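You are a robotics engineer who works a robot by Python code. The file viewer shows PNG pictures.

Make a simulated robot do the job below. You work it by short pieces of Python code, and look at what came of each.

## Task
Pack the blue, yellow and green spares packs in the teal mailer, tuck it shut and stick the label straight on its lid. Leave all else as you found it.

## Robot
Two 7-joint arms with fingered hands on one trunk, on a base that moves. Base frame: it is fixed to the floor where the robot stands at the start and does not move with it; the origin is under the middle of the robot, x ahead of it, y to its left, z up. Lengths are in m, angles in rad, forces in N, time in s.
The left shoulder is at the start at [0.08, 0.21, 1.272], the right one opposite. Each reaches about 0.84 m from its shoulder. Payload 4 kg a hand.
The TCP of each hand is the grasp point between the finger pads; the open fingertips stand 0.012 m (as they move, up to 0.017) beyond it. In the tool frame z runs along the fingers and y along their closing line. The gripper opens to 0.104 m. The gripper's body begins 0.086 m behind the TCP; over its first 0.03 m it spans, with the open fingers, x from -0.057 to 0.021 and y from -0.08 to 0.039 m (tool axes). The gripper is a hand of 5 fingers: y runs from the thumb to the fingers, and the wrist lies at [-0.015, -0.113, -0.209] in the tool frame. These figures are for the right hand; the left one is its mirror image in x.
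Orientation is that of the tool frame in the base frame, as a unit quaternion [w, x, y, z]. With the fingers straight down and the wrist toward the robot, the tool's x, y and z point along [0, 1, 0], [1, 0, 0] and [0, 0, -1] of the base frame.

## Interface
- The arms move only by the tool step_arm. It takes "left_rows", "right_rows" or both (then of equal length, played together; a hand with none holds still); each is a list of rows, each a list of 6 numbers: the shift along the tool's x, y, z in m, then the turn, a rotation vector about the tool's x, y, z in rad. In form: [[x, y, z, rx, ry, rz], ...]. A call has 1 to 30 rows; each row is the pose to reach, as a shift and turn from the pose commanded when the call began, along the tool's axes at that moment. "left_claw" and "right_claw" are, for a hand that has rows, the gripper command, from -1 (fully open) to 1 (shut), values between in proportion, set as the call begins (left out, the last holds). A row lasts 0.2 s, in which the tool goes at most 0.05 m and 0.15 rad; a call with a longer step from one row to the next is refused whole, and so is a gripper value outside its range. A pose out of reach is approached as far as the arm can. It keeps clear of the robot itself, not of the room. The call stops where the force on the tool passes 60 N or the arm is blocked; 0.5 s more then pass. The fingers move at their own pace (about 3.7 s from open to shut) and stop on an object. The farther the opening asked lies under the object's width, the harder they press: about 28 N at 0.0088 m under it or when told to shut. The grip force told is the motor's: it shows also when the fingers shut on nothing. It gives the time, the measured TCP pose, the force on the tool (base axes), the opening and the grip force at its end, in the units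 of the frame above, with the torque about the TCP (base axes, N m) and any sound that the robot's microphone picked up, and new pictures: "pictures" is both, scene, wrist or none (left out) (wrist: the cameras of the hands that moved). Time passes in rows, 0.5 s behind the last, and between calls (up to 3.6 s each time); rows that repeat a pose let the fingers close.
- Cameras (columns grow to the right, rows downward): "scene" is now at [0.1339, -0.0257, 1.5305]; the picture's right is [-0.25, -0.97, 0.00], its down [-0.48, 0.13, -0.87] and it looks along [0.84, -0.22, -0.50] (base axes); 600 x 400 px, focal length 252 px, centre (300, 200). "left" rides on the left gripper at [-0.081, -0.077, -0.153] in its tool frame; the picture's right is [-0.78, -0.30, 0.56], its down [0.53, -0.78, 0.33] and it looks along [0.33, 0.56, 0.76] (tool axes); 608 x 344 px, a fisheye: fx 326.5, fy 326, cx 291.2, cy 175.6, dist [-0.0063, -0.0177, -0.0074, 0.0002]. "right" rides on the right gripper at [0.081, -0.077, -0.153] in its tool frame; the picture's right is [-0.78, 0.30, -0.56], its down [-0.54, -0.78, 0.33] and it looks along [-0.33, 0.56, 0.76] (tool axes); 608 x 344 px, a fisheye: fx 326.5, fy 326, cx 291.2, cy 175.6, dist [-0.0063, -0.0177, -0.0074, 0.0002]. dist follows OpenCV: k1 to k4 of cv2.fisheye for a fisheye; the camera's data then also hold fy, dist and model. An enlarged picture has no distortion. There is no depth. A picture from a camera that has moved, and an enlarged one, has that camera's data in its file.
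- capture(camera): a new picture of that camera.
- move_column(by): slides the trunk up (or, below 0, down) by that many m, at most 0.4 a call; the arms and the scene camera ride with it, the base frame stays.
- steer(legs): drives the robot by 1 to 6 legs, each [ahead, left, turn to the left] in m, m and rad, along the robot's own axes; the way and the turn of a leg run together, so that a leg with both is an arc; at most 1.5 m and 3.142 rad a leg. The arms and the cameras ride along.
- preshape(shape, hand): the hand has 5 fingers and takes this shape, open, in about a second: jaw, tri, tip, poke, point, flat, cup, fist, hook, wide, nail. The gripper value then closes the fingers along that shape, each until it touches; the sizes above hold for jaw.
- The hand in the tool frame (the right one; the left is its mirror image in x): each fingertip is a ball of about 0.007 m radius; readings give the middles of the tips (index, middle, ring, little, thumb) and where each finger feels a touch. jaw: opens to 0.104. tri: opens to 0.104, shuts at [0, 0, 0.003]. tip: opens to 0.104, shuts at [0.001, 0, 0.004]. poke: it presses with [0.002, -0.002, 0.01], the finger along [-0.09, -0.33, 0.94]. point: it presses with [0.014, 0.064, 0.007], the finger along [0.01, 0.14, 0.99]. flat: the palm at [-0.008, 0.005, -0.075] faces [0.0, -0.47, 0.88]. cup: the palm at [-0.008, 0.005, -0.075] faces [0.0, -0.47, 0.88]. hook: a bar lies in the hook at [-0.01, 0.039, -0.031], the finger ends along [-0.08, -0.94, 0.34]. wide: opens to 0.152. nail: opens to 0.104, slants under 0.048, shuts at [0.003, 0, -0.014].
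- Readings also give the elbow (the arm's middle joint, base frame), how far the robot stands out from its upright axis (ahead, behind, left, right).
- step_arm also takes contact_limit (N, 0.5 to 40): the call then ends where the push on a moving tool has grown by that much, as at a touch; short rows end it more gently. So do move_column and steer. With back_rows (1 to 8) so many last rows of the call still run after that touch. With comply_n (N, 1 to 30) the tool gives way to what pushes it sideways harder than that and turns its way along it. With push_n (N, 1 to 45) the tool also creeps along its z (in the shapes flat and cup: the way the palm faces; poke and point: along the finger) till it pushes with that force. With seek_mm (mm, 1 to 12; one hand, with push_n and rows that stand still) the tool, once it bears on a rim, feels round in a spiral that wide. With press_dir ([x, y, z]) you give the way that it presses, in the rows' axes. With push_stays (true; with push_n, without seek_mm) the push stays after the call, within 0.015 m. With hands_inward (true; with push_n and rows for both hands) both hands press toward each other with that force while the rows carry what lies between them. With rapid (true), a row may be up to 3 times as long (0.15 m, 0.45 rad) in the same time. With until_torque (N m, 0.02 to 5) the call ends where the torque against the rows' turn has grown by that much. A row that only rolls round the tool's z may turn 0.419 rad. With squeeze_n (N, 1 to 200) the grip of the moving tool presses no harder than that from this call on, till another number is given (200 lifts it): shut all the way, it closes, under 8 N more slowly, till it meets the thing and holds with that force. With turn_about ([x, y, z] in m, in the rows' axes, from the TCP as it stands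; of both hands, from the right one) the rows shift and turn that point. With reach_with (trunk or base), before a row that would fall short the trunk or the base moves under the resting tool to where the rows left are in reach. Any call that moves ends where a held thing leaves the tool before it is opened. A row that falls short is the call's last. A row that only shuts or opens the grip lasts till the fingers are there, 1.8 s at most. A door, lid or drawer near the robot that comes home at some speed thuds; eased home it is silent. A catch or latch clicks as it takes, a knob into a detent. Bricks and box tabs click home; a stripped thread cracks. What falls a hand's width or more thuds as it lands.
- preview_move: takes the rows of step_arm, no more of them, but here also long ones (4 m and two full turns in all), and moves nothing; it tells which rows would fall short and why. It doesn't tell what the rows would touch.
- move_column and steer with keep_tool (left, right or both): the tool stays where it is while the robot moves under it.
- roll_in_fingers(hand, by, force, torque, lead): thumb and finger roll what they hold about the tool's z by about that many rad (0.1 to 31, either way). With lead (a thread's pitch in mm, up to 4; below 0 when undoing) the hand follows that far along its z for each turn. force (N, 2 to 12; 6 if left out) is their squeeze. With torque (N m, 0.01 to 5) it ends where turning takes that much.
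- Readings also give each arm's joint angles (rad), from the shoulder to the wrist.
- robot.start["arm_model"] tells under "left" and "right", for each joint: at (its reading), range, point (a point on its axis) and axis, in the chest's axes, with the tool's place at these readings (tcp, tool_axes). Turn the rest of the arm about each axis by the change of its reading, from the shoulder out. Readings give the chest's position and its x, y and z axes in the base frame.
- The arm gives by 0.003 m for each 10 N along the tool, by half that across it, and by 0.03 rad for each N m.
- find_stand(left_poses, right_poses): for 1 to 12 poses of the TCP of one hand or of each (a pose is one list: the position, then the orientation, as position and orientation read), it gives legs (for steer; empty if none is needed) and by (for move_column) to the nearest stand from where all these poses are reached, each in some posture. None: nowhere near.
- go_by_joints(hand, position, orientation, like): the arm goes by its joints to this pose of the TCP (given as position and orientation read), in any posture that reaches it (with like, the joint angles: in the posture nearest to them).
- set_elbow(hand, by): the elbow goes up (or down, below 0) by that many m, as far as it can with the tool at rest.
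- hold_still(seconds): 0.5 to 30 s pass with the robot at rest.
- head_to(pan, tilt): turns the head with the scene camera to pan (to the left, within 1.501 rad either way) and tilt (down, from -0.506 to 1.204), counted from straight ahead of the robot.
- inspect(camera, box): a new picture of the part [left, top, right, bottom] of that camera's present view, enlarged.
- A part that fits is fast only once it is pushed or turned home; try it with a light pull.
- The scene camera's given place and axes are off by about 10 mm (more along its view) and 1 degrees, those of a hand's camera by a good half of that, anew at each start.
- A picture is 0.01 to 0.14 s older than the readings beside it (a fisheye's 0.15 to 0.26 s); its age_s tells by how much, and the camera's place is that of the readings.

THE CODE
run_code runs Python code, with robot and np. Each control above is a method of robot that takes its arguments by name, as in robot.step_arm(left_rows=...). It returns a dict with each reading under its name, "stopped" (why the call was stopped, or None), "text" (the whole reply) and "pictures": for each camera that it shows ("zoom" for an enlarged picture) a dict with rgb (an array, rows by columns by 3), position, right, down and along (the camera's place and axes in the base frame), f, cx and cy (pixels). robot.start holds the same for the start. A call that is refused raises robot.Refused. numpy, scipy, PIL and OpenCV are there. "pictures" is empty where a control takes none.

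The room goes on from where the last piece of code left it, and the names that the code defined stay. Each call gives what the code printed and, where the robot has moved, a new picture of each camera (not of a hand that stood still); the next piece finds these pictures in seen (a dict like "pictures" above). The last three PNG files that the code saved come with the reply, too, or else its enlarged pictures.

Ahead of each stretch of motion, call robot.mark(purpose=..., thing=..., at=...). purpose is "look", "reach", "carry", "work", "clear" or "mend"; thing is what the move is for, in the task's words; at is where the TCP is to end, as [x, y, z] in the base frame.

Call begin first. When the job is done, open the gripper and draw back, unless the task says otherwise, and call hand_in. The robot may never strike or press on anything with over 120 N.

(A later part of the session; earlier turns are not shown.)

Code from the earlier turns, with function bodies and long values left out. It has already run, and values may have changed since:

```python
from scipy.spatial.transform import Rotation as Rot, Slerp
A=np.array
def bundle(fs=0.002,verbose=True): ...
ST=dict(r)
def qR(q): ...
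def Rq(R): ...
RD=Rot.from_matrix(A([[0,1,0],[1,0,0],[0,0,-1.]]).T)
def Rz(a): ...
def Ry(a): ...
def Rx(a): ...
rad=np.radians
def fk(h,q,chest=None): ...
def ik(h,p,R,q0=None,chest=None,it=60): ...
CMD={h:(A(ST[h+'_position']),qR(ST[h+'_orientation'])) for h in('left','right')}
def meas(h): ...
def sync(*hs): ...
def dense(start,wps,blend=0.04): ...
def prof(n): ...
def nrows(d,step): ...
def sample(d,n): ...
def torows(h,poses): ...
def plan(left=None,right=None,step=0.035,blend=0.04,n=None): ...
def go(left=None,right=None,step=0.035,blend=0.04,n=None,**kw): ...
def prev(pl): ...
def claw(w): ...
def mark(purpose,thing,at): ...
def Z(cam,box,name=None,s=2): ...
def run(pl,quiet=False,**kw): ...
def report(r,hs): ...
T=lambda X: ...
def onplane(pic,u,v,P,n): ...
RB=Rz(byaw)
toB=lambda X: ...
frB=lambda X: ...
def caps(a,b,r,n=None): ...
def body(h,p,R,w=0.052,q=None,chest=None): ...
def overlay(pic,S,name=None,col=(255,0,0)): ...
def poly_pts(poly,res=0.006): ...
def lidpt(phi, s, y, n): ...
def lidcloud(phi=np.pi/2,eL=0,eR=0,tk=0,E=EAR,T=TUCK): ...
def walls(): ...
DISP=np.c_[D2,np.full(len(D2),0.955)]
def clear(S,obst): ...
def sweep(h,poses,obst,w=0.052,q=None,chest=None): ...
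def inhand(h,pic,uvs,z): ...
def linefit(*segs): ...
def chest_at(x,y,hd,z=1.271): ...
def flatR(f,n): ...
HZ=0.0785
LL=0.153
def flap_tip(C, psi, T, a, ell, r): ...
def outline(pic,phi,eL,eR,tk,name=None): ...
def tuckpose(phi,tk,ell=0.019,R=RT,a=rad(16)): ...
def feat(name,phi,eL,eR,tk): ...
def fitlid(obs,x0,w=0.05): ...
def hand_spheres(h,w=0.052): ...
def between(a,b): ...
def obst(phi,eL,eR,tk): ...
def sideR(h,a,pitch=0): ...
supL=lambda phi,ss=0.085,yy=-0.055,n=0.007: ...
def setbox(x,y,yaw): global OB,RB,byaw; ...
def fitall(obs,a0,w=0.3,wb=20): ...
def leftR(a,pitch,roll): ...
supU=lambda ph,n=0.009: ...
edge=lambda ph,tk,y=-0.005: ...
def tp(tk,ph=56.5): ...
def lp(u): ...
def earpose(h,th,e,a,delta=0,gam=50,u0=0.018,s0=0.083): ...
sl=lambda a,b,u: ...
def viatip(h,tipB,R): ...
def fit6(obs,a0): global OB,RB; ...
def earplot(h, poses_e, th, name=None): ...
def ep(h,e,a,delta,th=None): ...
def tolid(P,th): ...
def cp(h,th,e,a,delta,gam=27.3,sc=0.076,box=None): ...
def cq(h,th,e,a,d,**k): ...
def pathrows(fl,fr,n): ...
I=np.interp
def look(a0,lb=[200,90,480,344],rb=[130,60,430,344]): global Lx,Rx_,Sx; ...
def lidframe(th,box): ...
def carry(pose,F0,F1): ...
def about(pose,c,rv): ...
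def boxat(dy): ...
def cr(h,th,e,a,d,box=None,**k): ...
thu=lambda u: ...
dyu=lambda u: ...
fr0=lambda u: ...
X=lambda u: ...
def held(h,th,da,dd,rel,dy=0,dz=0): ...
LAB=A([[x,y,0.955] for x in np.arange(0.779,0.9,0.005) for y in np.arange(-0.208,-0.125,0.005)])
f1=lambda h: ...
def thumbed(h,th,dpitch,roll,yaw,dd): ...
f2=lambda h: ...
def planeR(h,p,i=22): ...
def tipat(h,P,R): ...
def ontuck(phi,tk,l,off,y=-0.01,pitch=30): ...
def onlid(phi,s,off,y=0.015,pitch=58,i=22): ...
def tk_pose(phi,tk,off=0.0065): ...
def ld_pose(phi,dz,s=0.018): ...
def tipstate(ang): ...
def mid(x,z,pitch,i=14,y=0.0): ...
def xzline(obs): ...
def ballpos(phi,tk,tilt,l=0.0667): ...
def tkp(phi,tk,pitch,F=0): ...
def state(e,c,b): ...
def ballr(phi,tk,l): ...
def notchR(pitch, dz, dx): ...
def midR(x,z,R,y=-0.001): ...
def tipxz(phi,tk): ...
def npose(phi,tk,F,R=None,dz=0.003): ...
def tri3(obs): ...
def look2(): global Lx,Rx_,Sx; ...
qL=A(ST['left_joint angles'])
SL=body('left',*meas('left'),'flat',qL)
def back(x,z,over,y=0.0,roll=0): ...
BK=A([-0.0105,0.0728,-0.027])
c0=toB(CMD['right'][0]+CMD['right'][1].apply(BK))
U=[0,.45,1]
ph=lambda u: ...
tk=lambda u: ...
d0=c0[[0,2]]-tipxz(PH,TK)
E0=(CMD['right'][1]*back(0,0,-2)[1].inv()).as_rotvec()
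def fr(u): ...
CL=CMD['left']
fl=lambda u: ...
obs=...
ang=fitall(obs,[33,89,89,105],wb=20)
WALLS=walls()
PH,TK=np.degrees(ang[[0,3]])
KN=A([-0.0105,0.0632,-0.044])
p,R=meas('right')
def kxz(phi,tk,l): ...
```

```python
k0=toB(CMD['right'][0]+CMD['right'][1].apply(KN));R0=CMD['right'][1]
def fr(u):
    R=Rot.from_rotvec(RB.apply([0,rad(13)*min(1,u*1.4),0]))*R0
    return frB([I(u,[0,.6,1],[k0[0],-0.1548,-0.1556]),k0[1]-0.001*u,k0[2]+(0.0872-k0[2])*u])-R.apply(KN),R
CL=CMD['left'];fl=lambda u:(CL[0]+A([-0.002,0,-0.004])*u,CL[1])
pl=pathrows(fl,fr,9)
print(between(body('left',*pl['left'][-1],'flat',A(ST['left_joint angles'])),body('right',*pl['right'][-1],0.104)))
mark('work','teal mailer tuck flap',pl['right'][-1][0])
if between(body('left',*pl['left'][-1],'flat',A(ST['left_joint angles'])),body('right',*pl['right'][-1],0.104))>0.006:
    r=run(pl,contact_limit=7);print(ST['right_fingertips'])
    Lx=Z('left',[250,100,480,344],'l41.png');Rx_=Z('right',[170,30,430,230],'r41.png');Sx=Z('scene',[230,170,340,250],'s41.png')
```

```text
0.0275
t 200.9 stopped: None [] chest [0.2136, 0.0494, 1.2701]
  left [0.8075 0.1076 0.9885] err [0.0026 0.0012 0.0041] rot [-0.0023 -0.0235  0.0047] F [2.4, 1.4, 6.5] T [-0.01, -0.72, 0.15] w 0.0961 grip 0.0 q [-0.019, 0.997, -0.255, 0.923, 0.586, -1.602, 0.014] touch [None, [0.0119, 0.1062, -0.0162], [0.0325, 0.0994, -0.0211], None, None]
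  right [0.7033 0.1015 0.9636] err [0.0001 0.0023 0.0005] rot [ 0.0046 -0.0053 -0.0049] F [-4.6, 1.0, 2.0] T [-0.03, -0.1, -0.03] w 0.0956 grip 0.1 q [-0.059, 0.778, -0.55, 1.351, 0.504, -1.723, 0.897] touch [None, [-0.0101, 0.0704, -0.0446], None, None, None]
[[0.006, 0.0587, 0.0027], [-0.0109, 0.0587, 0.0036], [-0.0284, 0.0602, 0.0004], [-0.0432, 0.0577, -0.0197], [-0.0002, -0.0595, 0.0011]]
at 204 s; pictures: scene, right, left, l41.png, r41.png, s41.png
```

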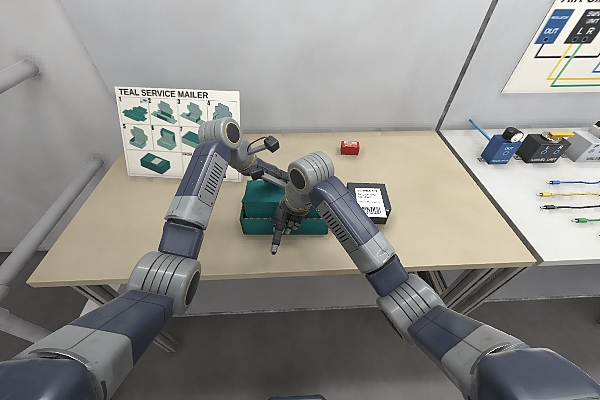

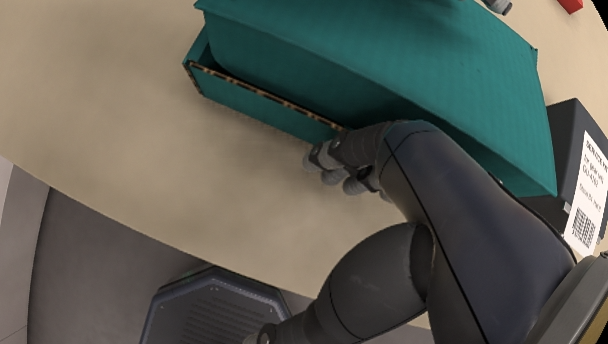

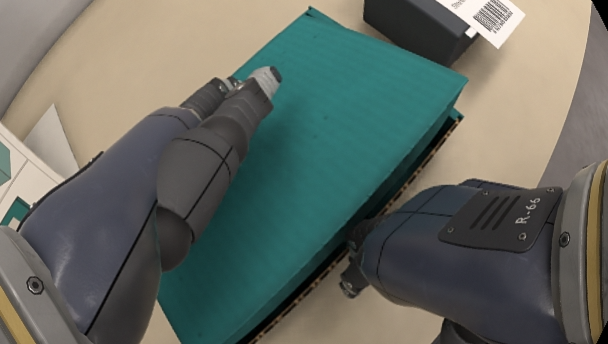

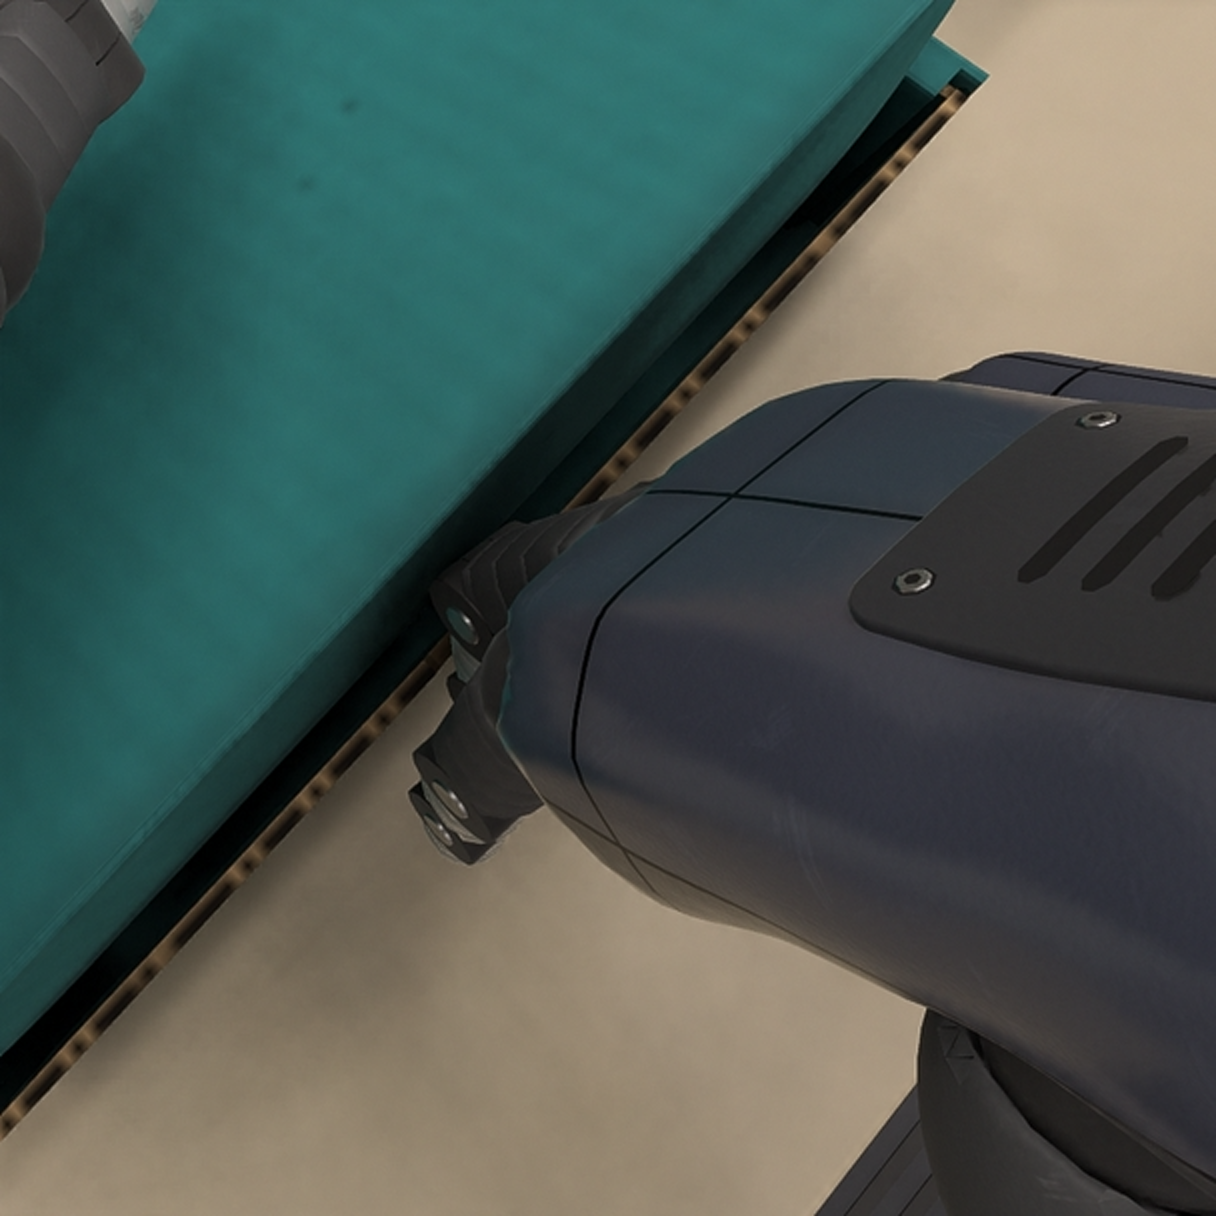

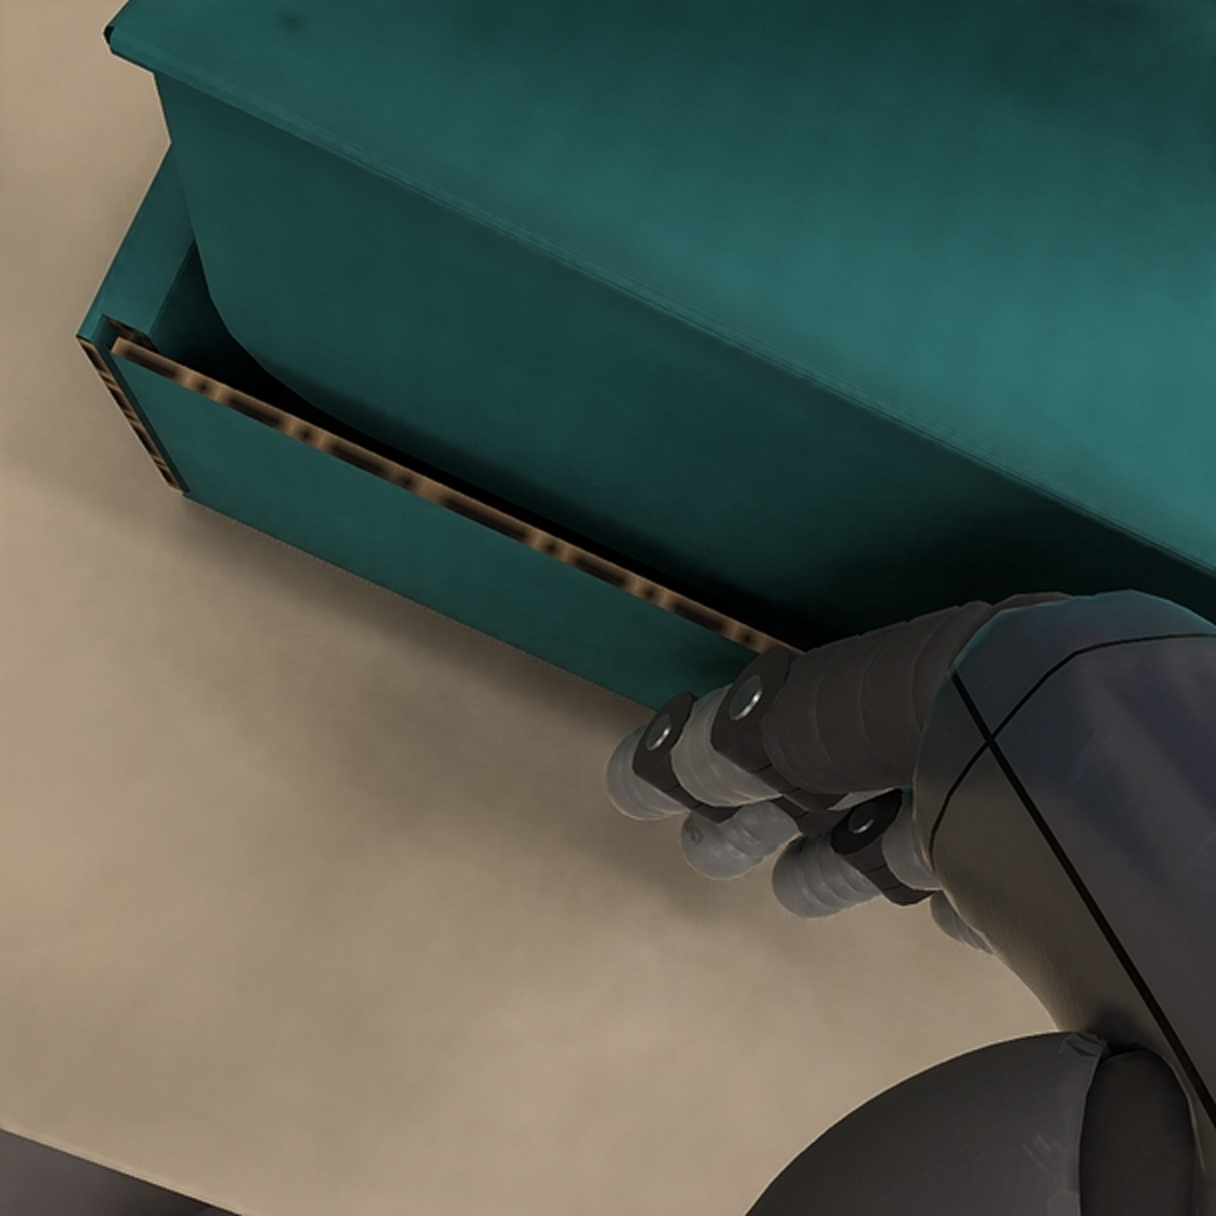

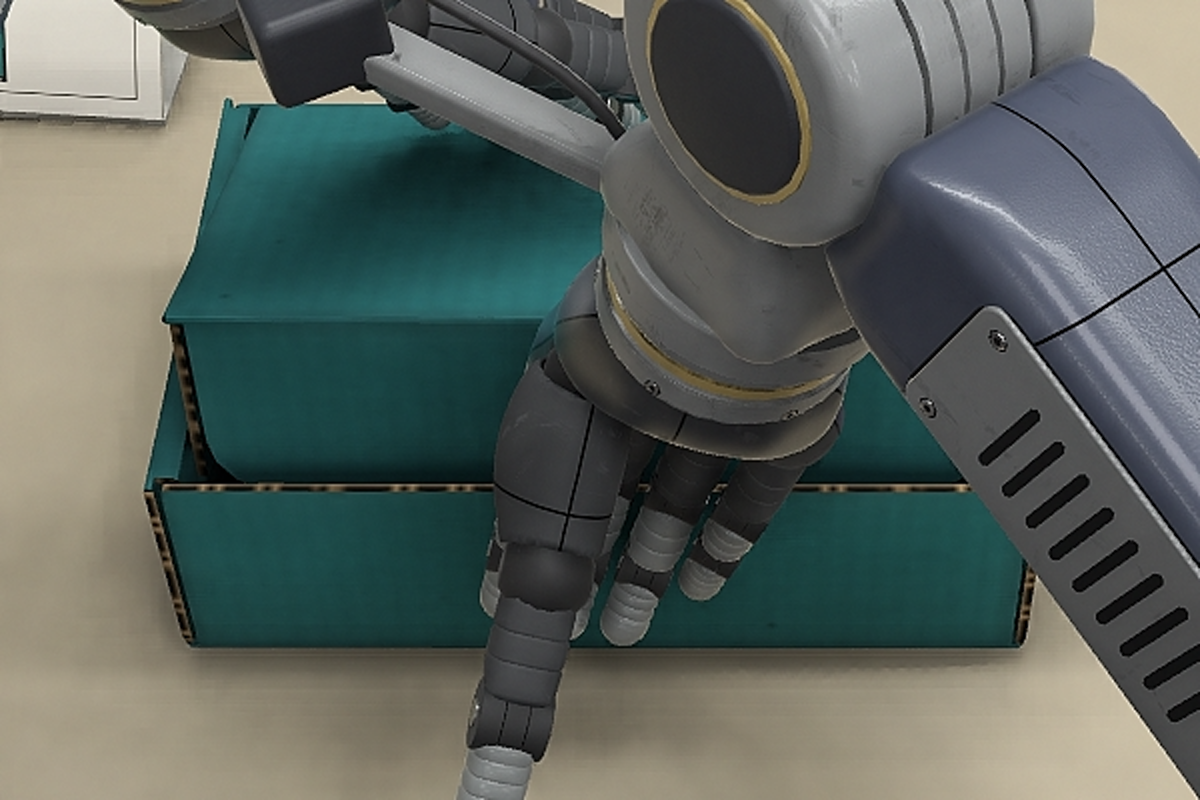

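```python
LY=rad(-3.2)
def labR(p,yaw=LY):return Rz(yaw)*Ry(rad(p-90))*RD
C0=dict(CMD);pr,Rr=C0['right']
PRE=(A([0.715,-0.158,0.985]),labR(22))
wr=[(pr+A([-0.03,0,0.002]),Rr),(A([0.655,-0.01,0.985]),sl(Rr,PRE[1],0.5)),PRE]
plr=plan(right=wr,step=0.04,blend=0.03);n=len(plr['right']);print(n)
O=dict(obst(22,89,89,104),lab=LAB)
q=sweep('right',plr['right'][1:],O,0.104)
for p_ in(12,16,20):sweep('right',[(A([0.79,-0.164,0.955]),labR(p_))],dict(disp=DISP,walls=WALLS),0.0,q)
sweep('right',[(frB([-0.115,-0.02,0.116]),labR(20,0))],obst(0,90,90,90),0.0,q)
HOV=onlid(22,0.135,0.014,y=0.0,pitch=42,i=22)
pl_,Rl_=meas('left')
pll=plan(left=[(pl_+A([0,0,0.018]),C0['left'][1]),onlid(22,0.12,0.028,y=0,pitch=42,i=22),HOV],step=0.03,blend=0.02)['left'];print(len(pll))
pl={'right':plr['right'],'left':[C0['left']]*(n-len(pll))+pll}
sweep('left',pll[1:],O,'flat')
qa=qb=None;m=[]
for a,b in zip(pl['left'],pl['right']):
    qa=ik('left',*a,qa)[0];qb=ik('right',*b,qb)[0];m.append(between(body('left',*a,'flat',qa),body('right',*b,0.104,qb)))
print(m);prev(pl)
```

```text
18
right ik err 0.0001 q [ 0.6836 -0.384  -0.411   1.7207 -0.5316  0.4979  0.3842] {'lid': (0.0533, 0), 'earL': (0.1099, 0), 'earR': (0.0672, 9), 'tuck': (0.0386, 0), 'walls': (0.0328, 0), 'card': (0.3154, 0), 'disp': (0.0799, 12), 'lab': (0.0778, 12), 'table': (0.0393, 16), 'wall': (0.5943, 16)}
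right ik err 0.0 q [ 0.9395 -0.0225 -0.8575  1.2378 -0.0069  0.7832 -0.0112] {'disp': (-0.0022, 0), 'walls': (0.1071, 0), 'table': (0.007, 0), 'wall': (0.5395, 0)}
right ik err 0.0 q [ 0.9344 -0.0627 -0.814   1.3176 -0.0823  0.6621  0.0359] {'disp': (-0.0026, 0), 'walls': (0.1072, 0), 'table': (0.0182, 0), 'wall': (0.5392, 0)}
right ik err 0.0002 q [ 0.9153 -0.0914 -0.7732  1.3917 -0.1469  0.5416  0.0827] {'disp': (-0.003, 0), 'walls': (0.1073, 0), 'table': (0.0295, 0), 'wall': (0.5389, 0)}
right ik err 0.0 q [ 1.6824 -0.5735 -1.6581  1.2183 -0.2624  0.5739 -0.3332] {'lid': (0.0078, 0), 'earL': (0.1227, 0), 'earR': (0.0581, 0), 'tuck': (0.0101, 0), 'walls': (0.0123, 0), 'card': (0.275, 0), 'disp': (0.124, 0), 'table': (0.061, 0), 'wall': (0.5116, 0)}
7
left ik err 0.0 q [-0.0082  0.72   -0.3255  1.6084  0.4619 -1.8035  0.2614] {'lid': (0.0073, 5), 'earL': (0.054, 0), 'earR': (0.0791, 5), 'tuck': (0.0111, 5), 'walls': (0.0349, 0), 'card': (0.1852, 0), 'disp': (0.1715, 5), 'lab': (0.1903, 0), 'table': (0.1014, 0), 'wall': (0.4324, 0)}
[0.0263, 0.0351, 0.0498, 0.0635, 0.0748, 0.0856, 0.0929, 0.0956, 0.1021, 0.1139, 0.1289, 0.1463, 0.1661, 0.1704, 0.171, 0.1762, 0.181, 0.1829]
every row is in reach
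left fingertips at the last pose, as now bent (base frame): [[0.8, 0.052, 1.034], [0.814, 0.07, 1.021], [0.814, 0.093, 1.021], [0.803, 0.123, 1.031], [0.762, 0.043, 1.069]]
right fingertips at the last pose, as now bent (base frame): [[0.74, -0.152, 1.039], [0.74, -0.169, 1.039], [0.736, -0.186, 1.041], [0.716, -0.2, 1.047], [0.694, -0.156, 0.93]]
at 206 s; pictures: scene
```

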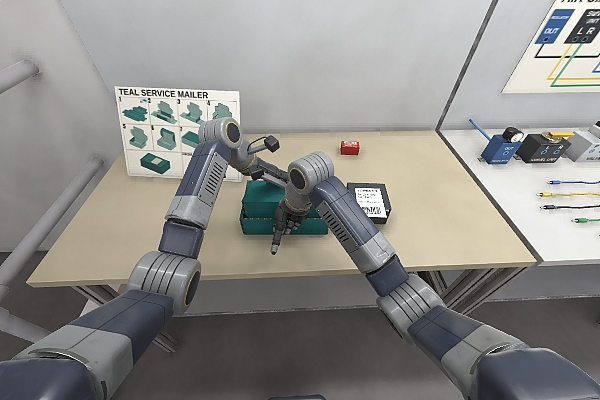

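```python
pll=plan(left=[(pl_+A([0,0,0.018]),C0['left'][1]),onlid(22,0.12,0.028,y=0,pitch=42,i=22),HOV],step=0.03,blend=0.02,n=n-4)['left']
pl={'right':plr['right'],'left':[C0['left']]*4+pll}
mark('reach','teal mailer lid',HOV[0])
r=run(pl)
Sx=Z('scene',[230,170,340,250],'s41.png');Lx=Z('left',[100,0,560,344],'l41.png');Rx_=Z('right',[30,0,400,300],'r41.png')
```

```text
t 211.3 stopped: None [] chest [0.2135, 0.0499, 1.2707]
  right [ 0.715  -0.1575  0.9851] err [0.     0.0005 0.0001] rot [-0.0026 -0.0036  0.0013] F [-0.1, -0.5, -0.7] T [0.03, 0.0, -0.03] w 0.0953 grip 0.1 q [0.572, -0.375, -0.346, 1.724, -0.419, 0.487, 0.293] touch None
  left [0.7074 0.0918 1.0268] err [0.0005 0.0005 0.001 ] rot [-0.002  -0.0026  0.002 ] F [0.3, 0.8, 0.0] T [0.0, 0.0, -0.01] w 0.0961 grip 0.1 q [0.003, 0.719, -0.339, 1.621, 0.469, -1.805, 0.272] touch None
at 214 s; pictures: scene, right, left, s41.png, l41.png, r41.png
```

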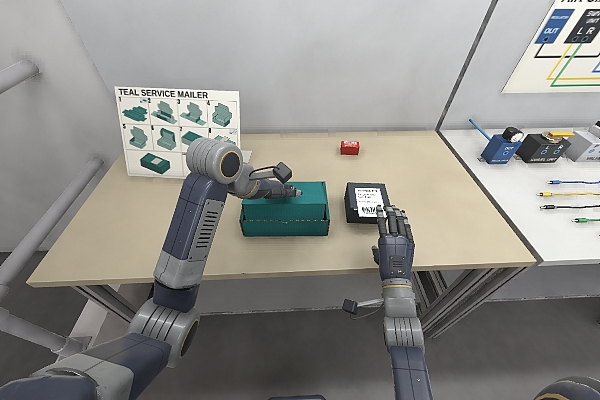

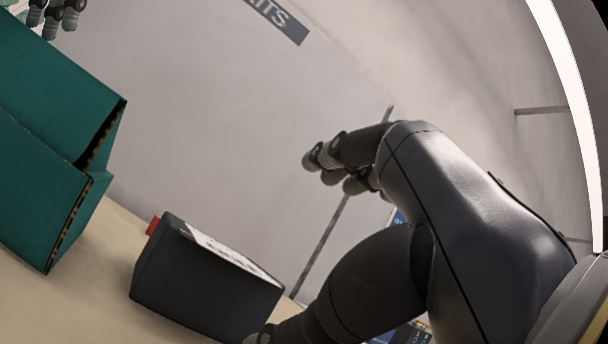

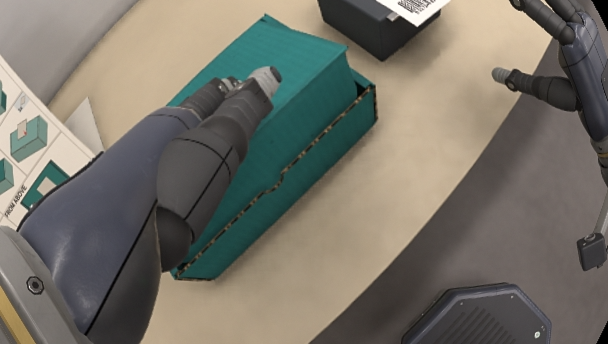

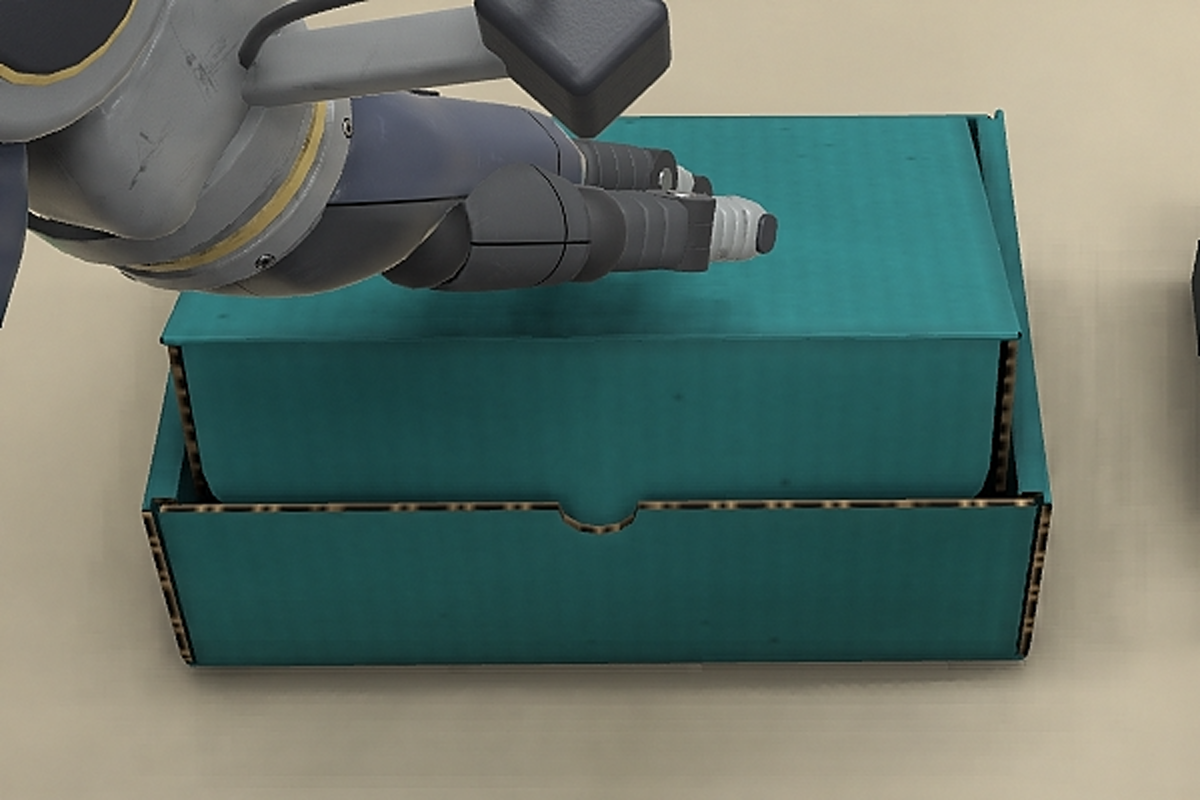

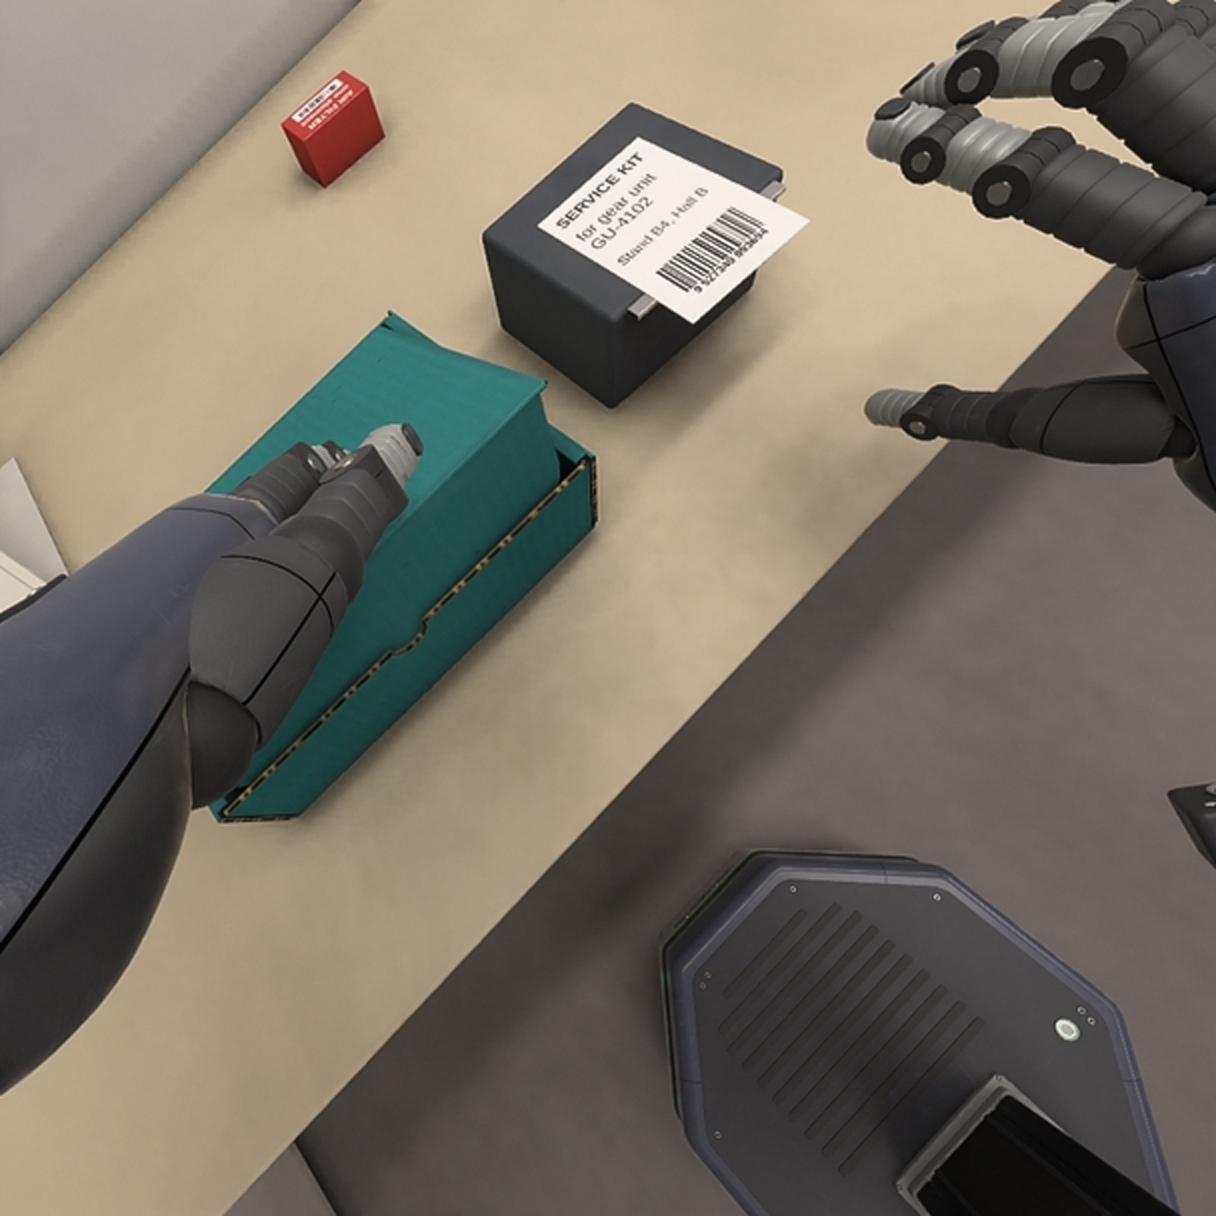

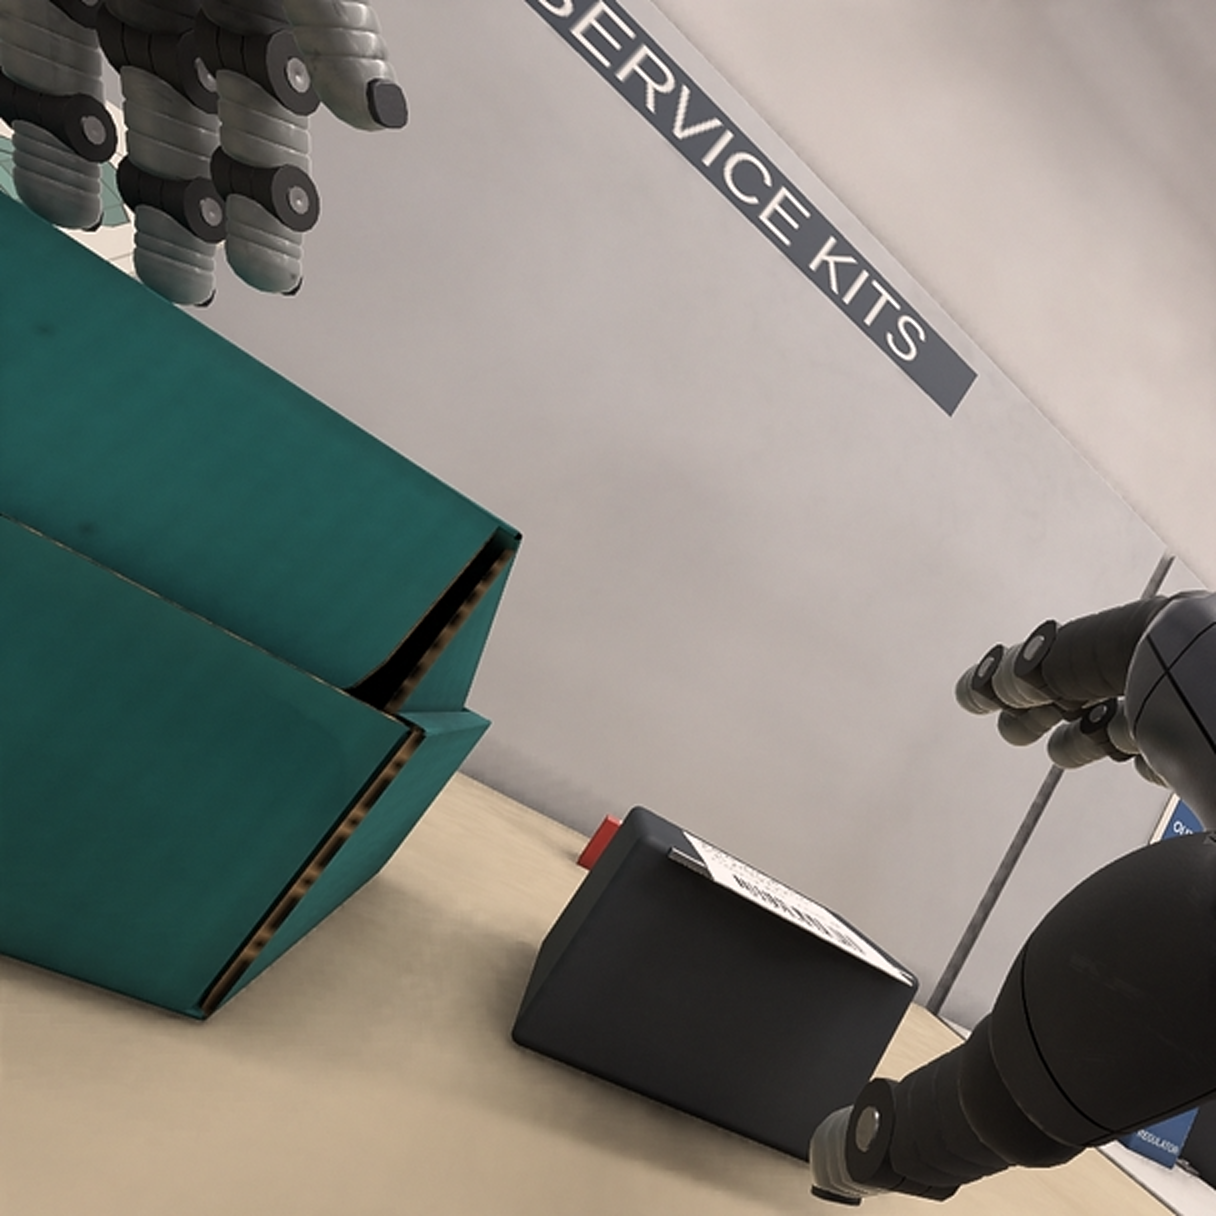

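```python
S43,L43,R43=Sx,Lx,Rx_
obs=[(Sx,'FLbot',191,661),(Sx,'FRbot',1021,655),(Sx,'FLtop',160,508),(Sx,'FRtop',1035,502),(Sx,'lidL',163,341),(Sx,'lidR',1020,336),(Sx,'notchL',560,506),(Sx,'notchR',638,505),(Rx_,'lidR',519,536),(Rx_,'FRbot',200,1014),(Lx,'lidR',546,384)]
ang=fitall(obs,[21,89,89,102],wb=2);WALLS=walls();PH=np.degrees(ang[0])
def pr_(phi,d):
    p,R=onlid(phi,0.135,0.0065,y=0.0,pitch=42,i=22);return p-A([0,0,d]),R
wl=[pr_(PH,0),pr_(14,0.004),pr_(7,0.005),pr_(0,0.008)]
mark('work','teal mailer lid',wl[-1][0])
r=go(left=wl,step=0.005,blend=0.01,contact_limit=18);print(r['text'][-300:])
p,R=meas('left');print(toB(p+R.apply(A(ST['left_fingertips']))))
Sx=Z('scene',[230,170,340,250],'s41.png');Lx=Z('left',[100,0,480,344],'l41.png');Rx_=Z('right',[0,80,160,280],'r41.png')
```

```text
phi,eL,eR,tk [ 19.837  89.     89.    102.   ] box [0.9272 0.0815 0.879 ] 0.39030549887649635 res [ 2.6  3.   1.5 -0.3  0.8 -0.5  2.2 -3.6  1.6 -0.4  0.8 -3.3  0.5 -1.   2.5 -1.  -2.5  1.3 -5.2  2.2 -0.1 -0.6]
t 218.9 stopped: None [] chest [0.2127, 0.0483, 1.2706]
  left [0.6868 0.089  0.9619] err [0.0005 0.0001 0.0012] rot [-0.0048 -0.0099  0.0021] F [0.9, -0.1, 2.8] T [-0.03, -0.31, 0.03] w 0.0961 grip 0.1 q [0.023, 0.517, -0.374, 1.667, 0.394, -1.655, 0.229] touch [None, [0.0122, 0.1075, -0.014], None, None, None]
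9, -0.873]
trunk travel left (down, up): [-0.645, 0.195]
robot x, y, heading: [0.2112, 0.0472, 0.03]
stands out: [0.593, 0.27, 0.277, 0.299]
chest position: [0.2127, 0.0483, 1.2706]
chest axes: [[0.9996, 0.0289, -0.0015], [-0.0289, 0.9996, 0.0001], [0.0015, 0.0, 1.0]]
head pan, tilt: [-0.051, 0.799]
[[-0.1483 -0.0293  0.0921]
 [-0.134  -0.0135  0.0787]
 [-0.1352  0.0115  0.0796]
 [-0.1459  0.0417  0.089 ]
 [-0.1872 -0.0387  0.1276]]
at 222 s; pictures: scene, left, s41.png, l41.png, r41.png
```

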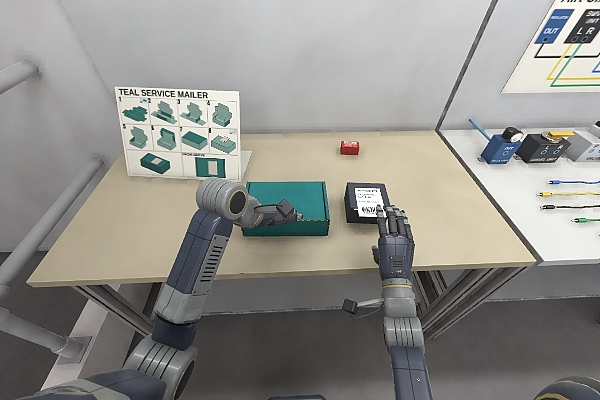

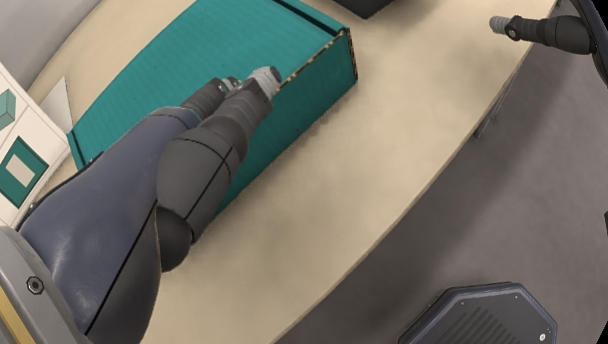

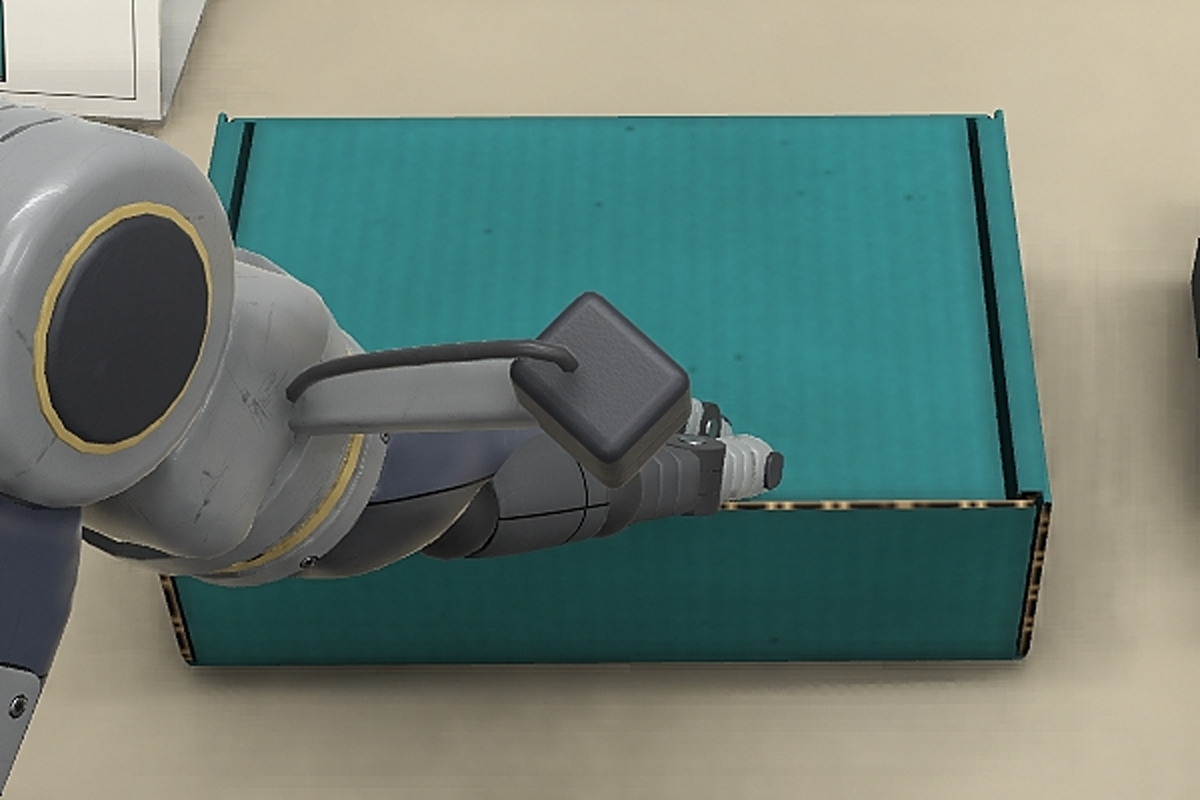

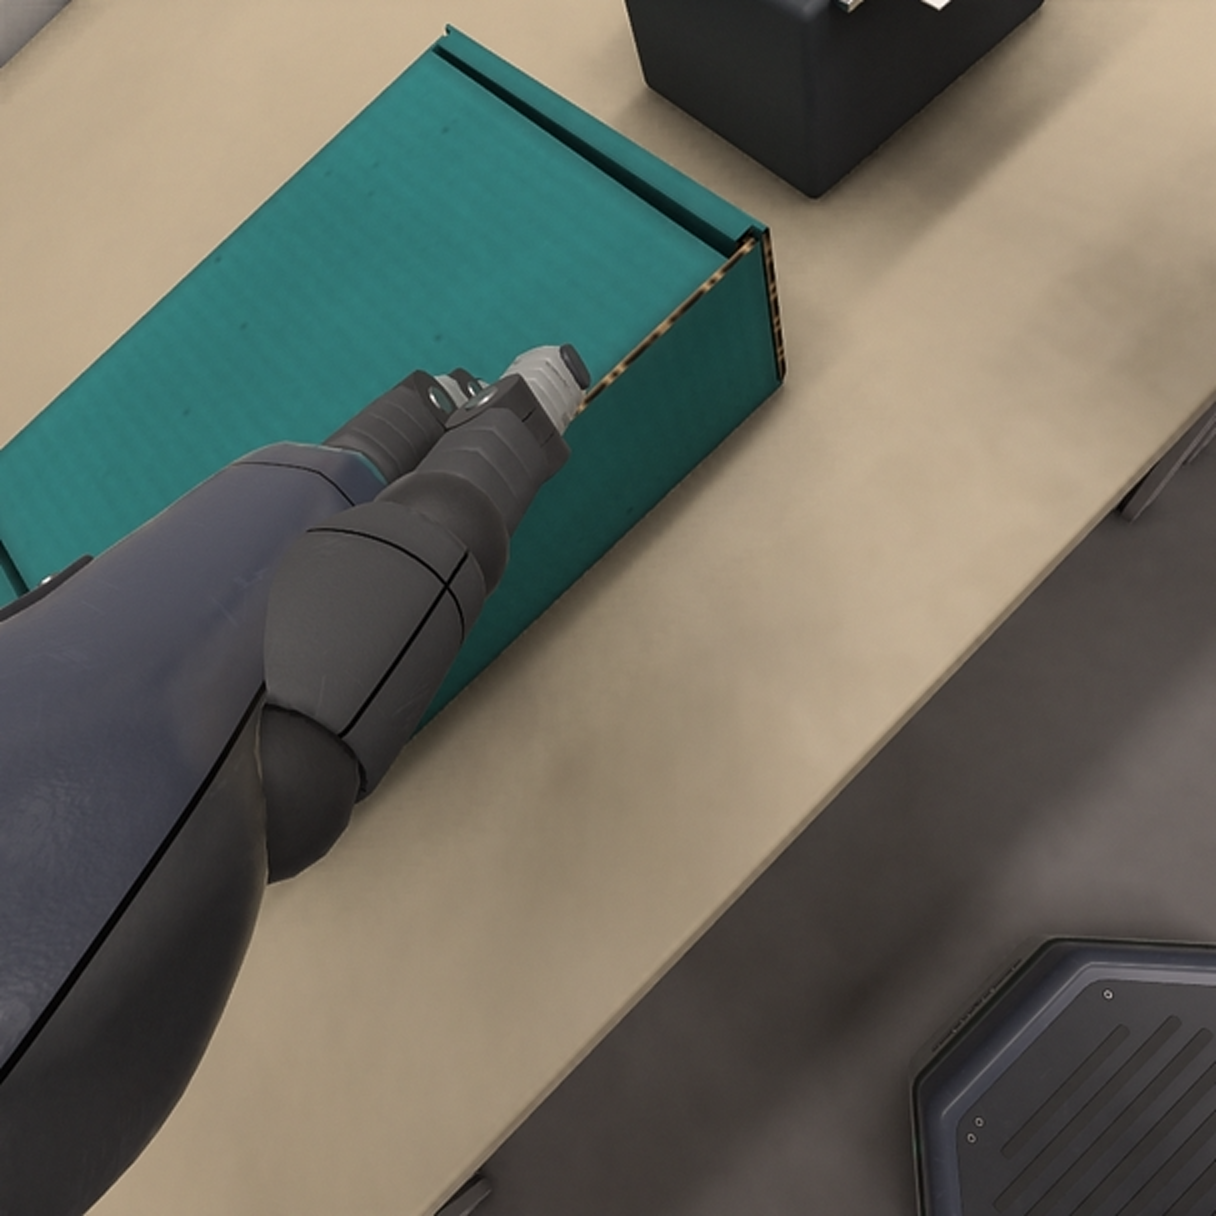

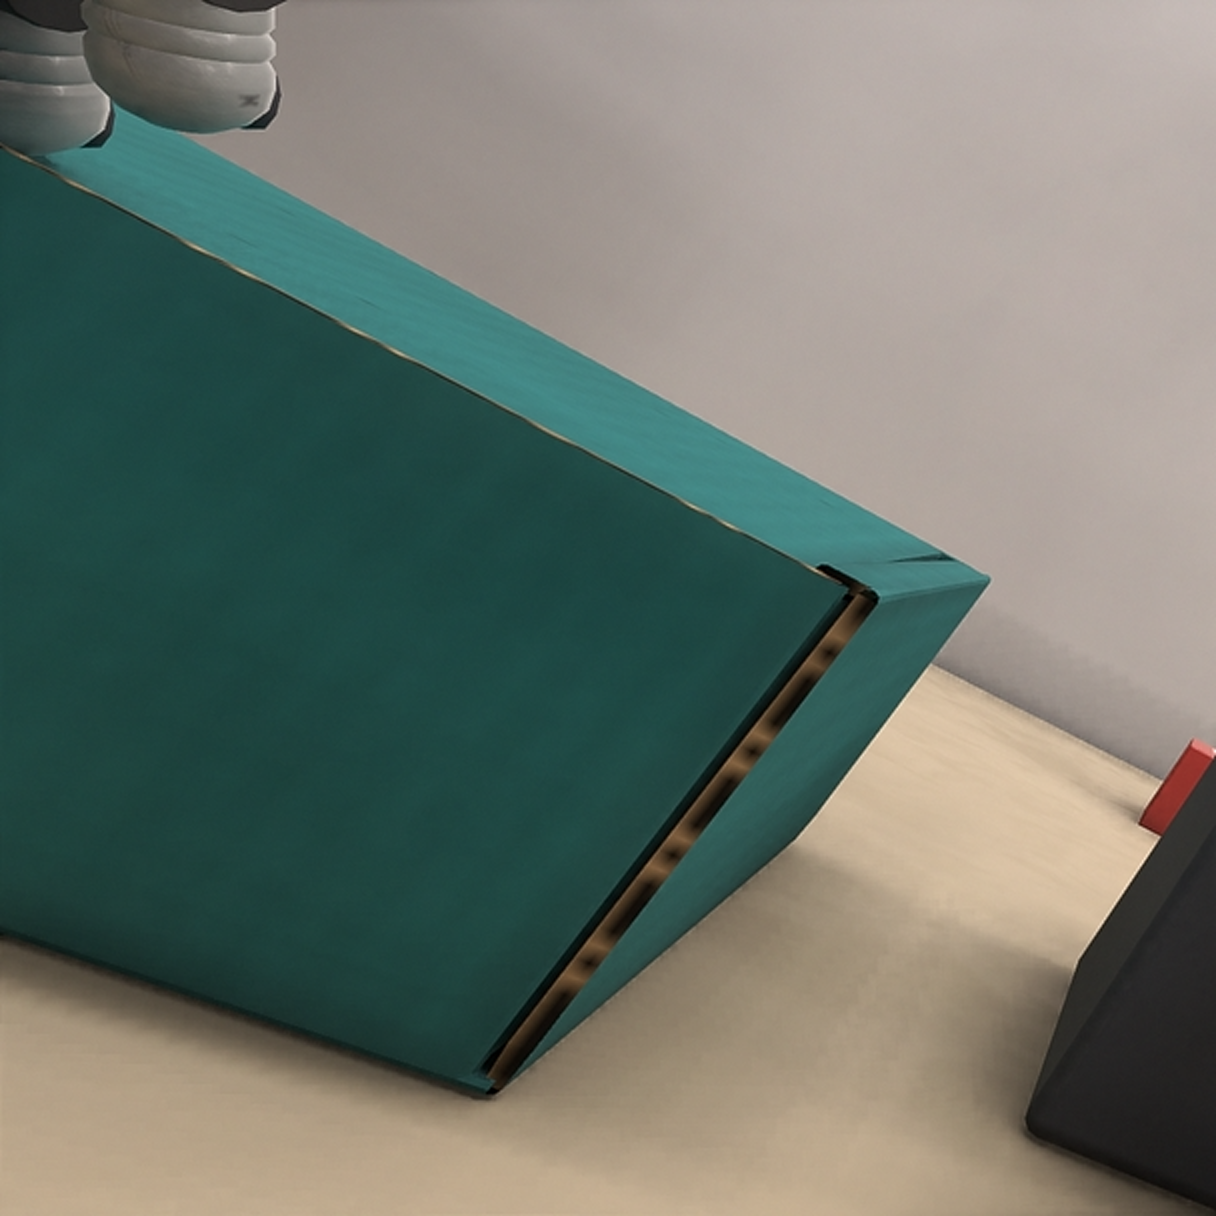

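```python
S44=Z('scene',[335,172,405,230],'s44.png');R44=Z('right',[160,200,300,300],'r44.png')
C44=Z('scene',[190,152,235,182],'c44.png')
```

```text
at 226 s; pictures: s44.png, r44.png, c44.png
```

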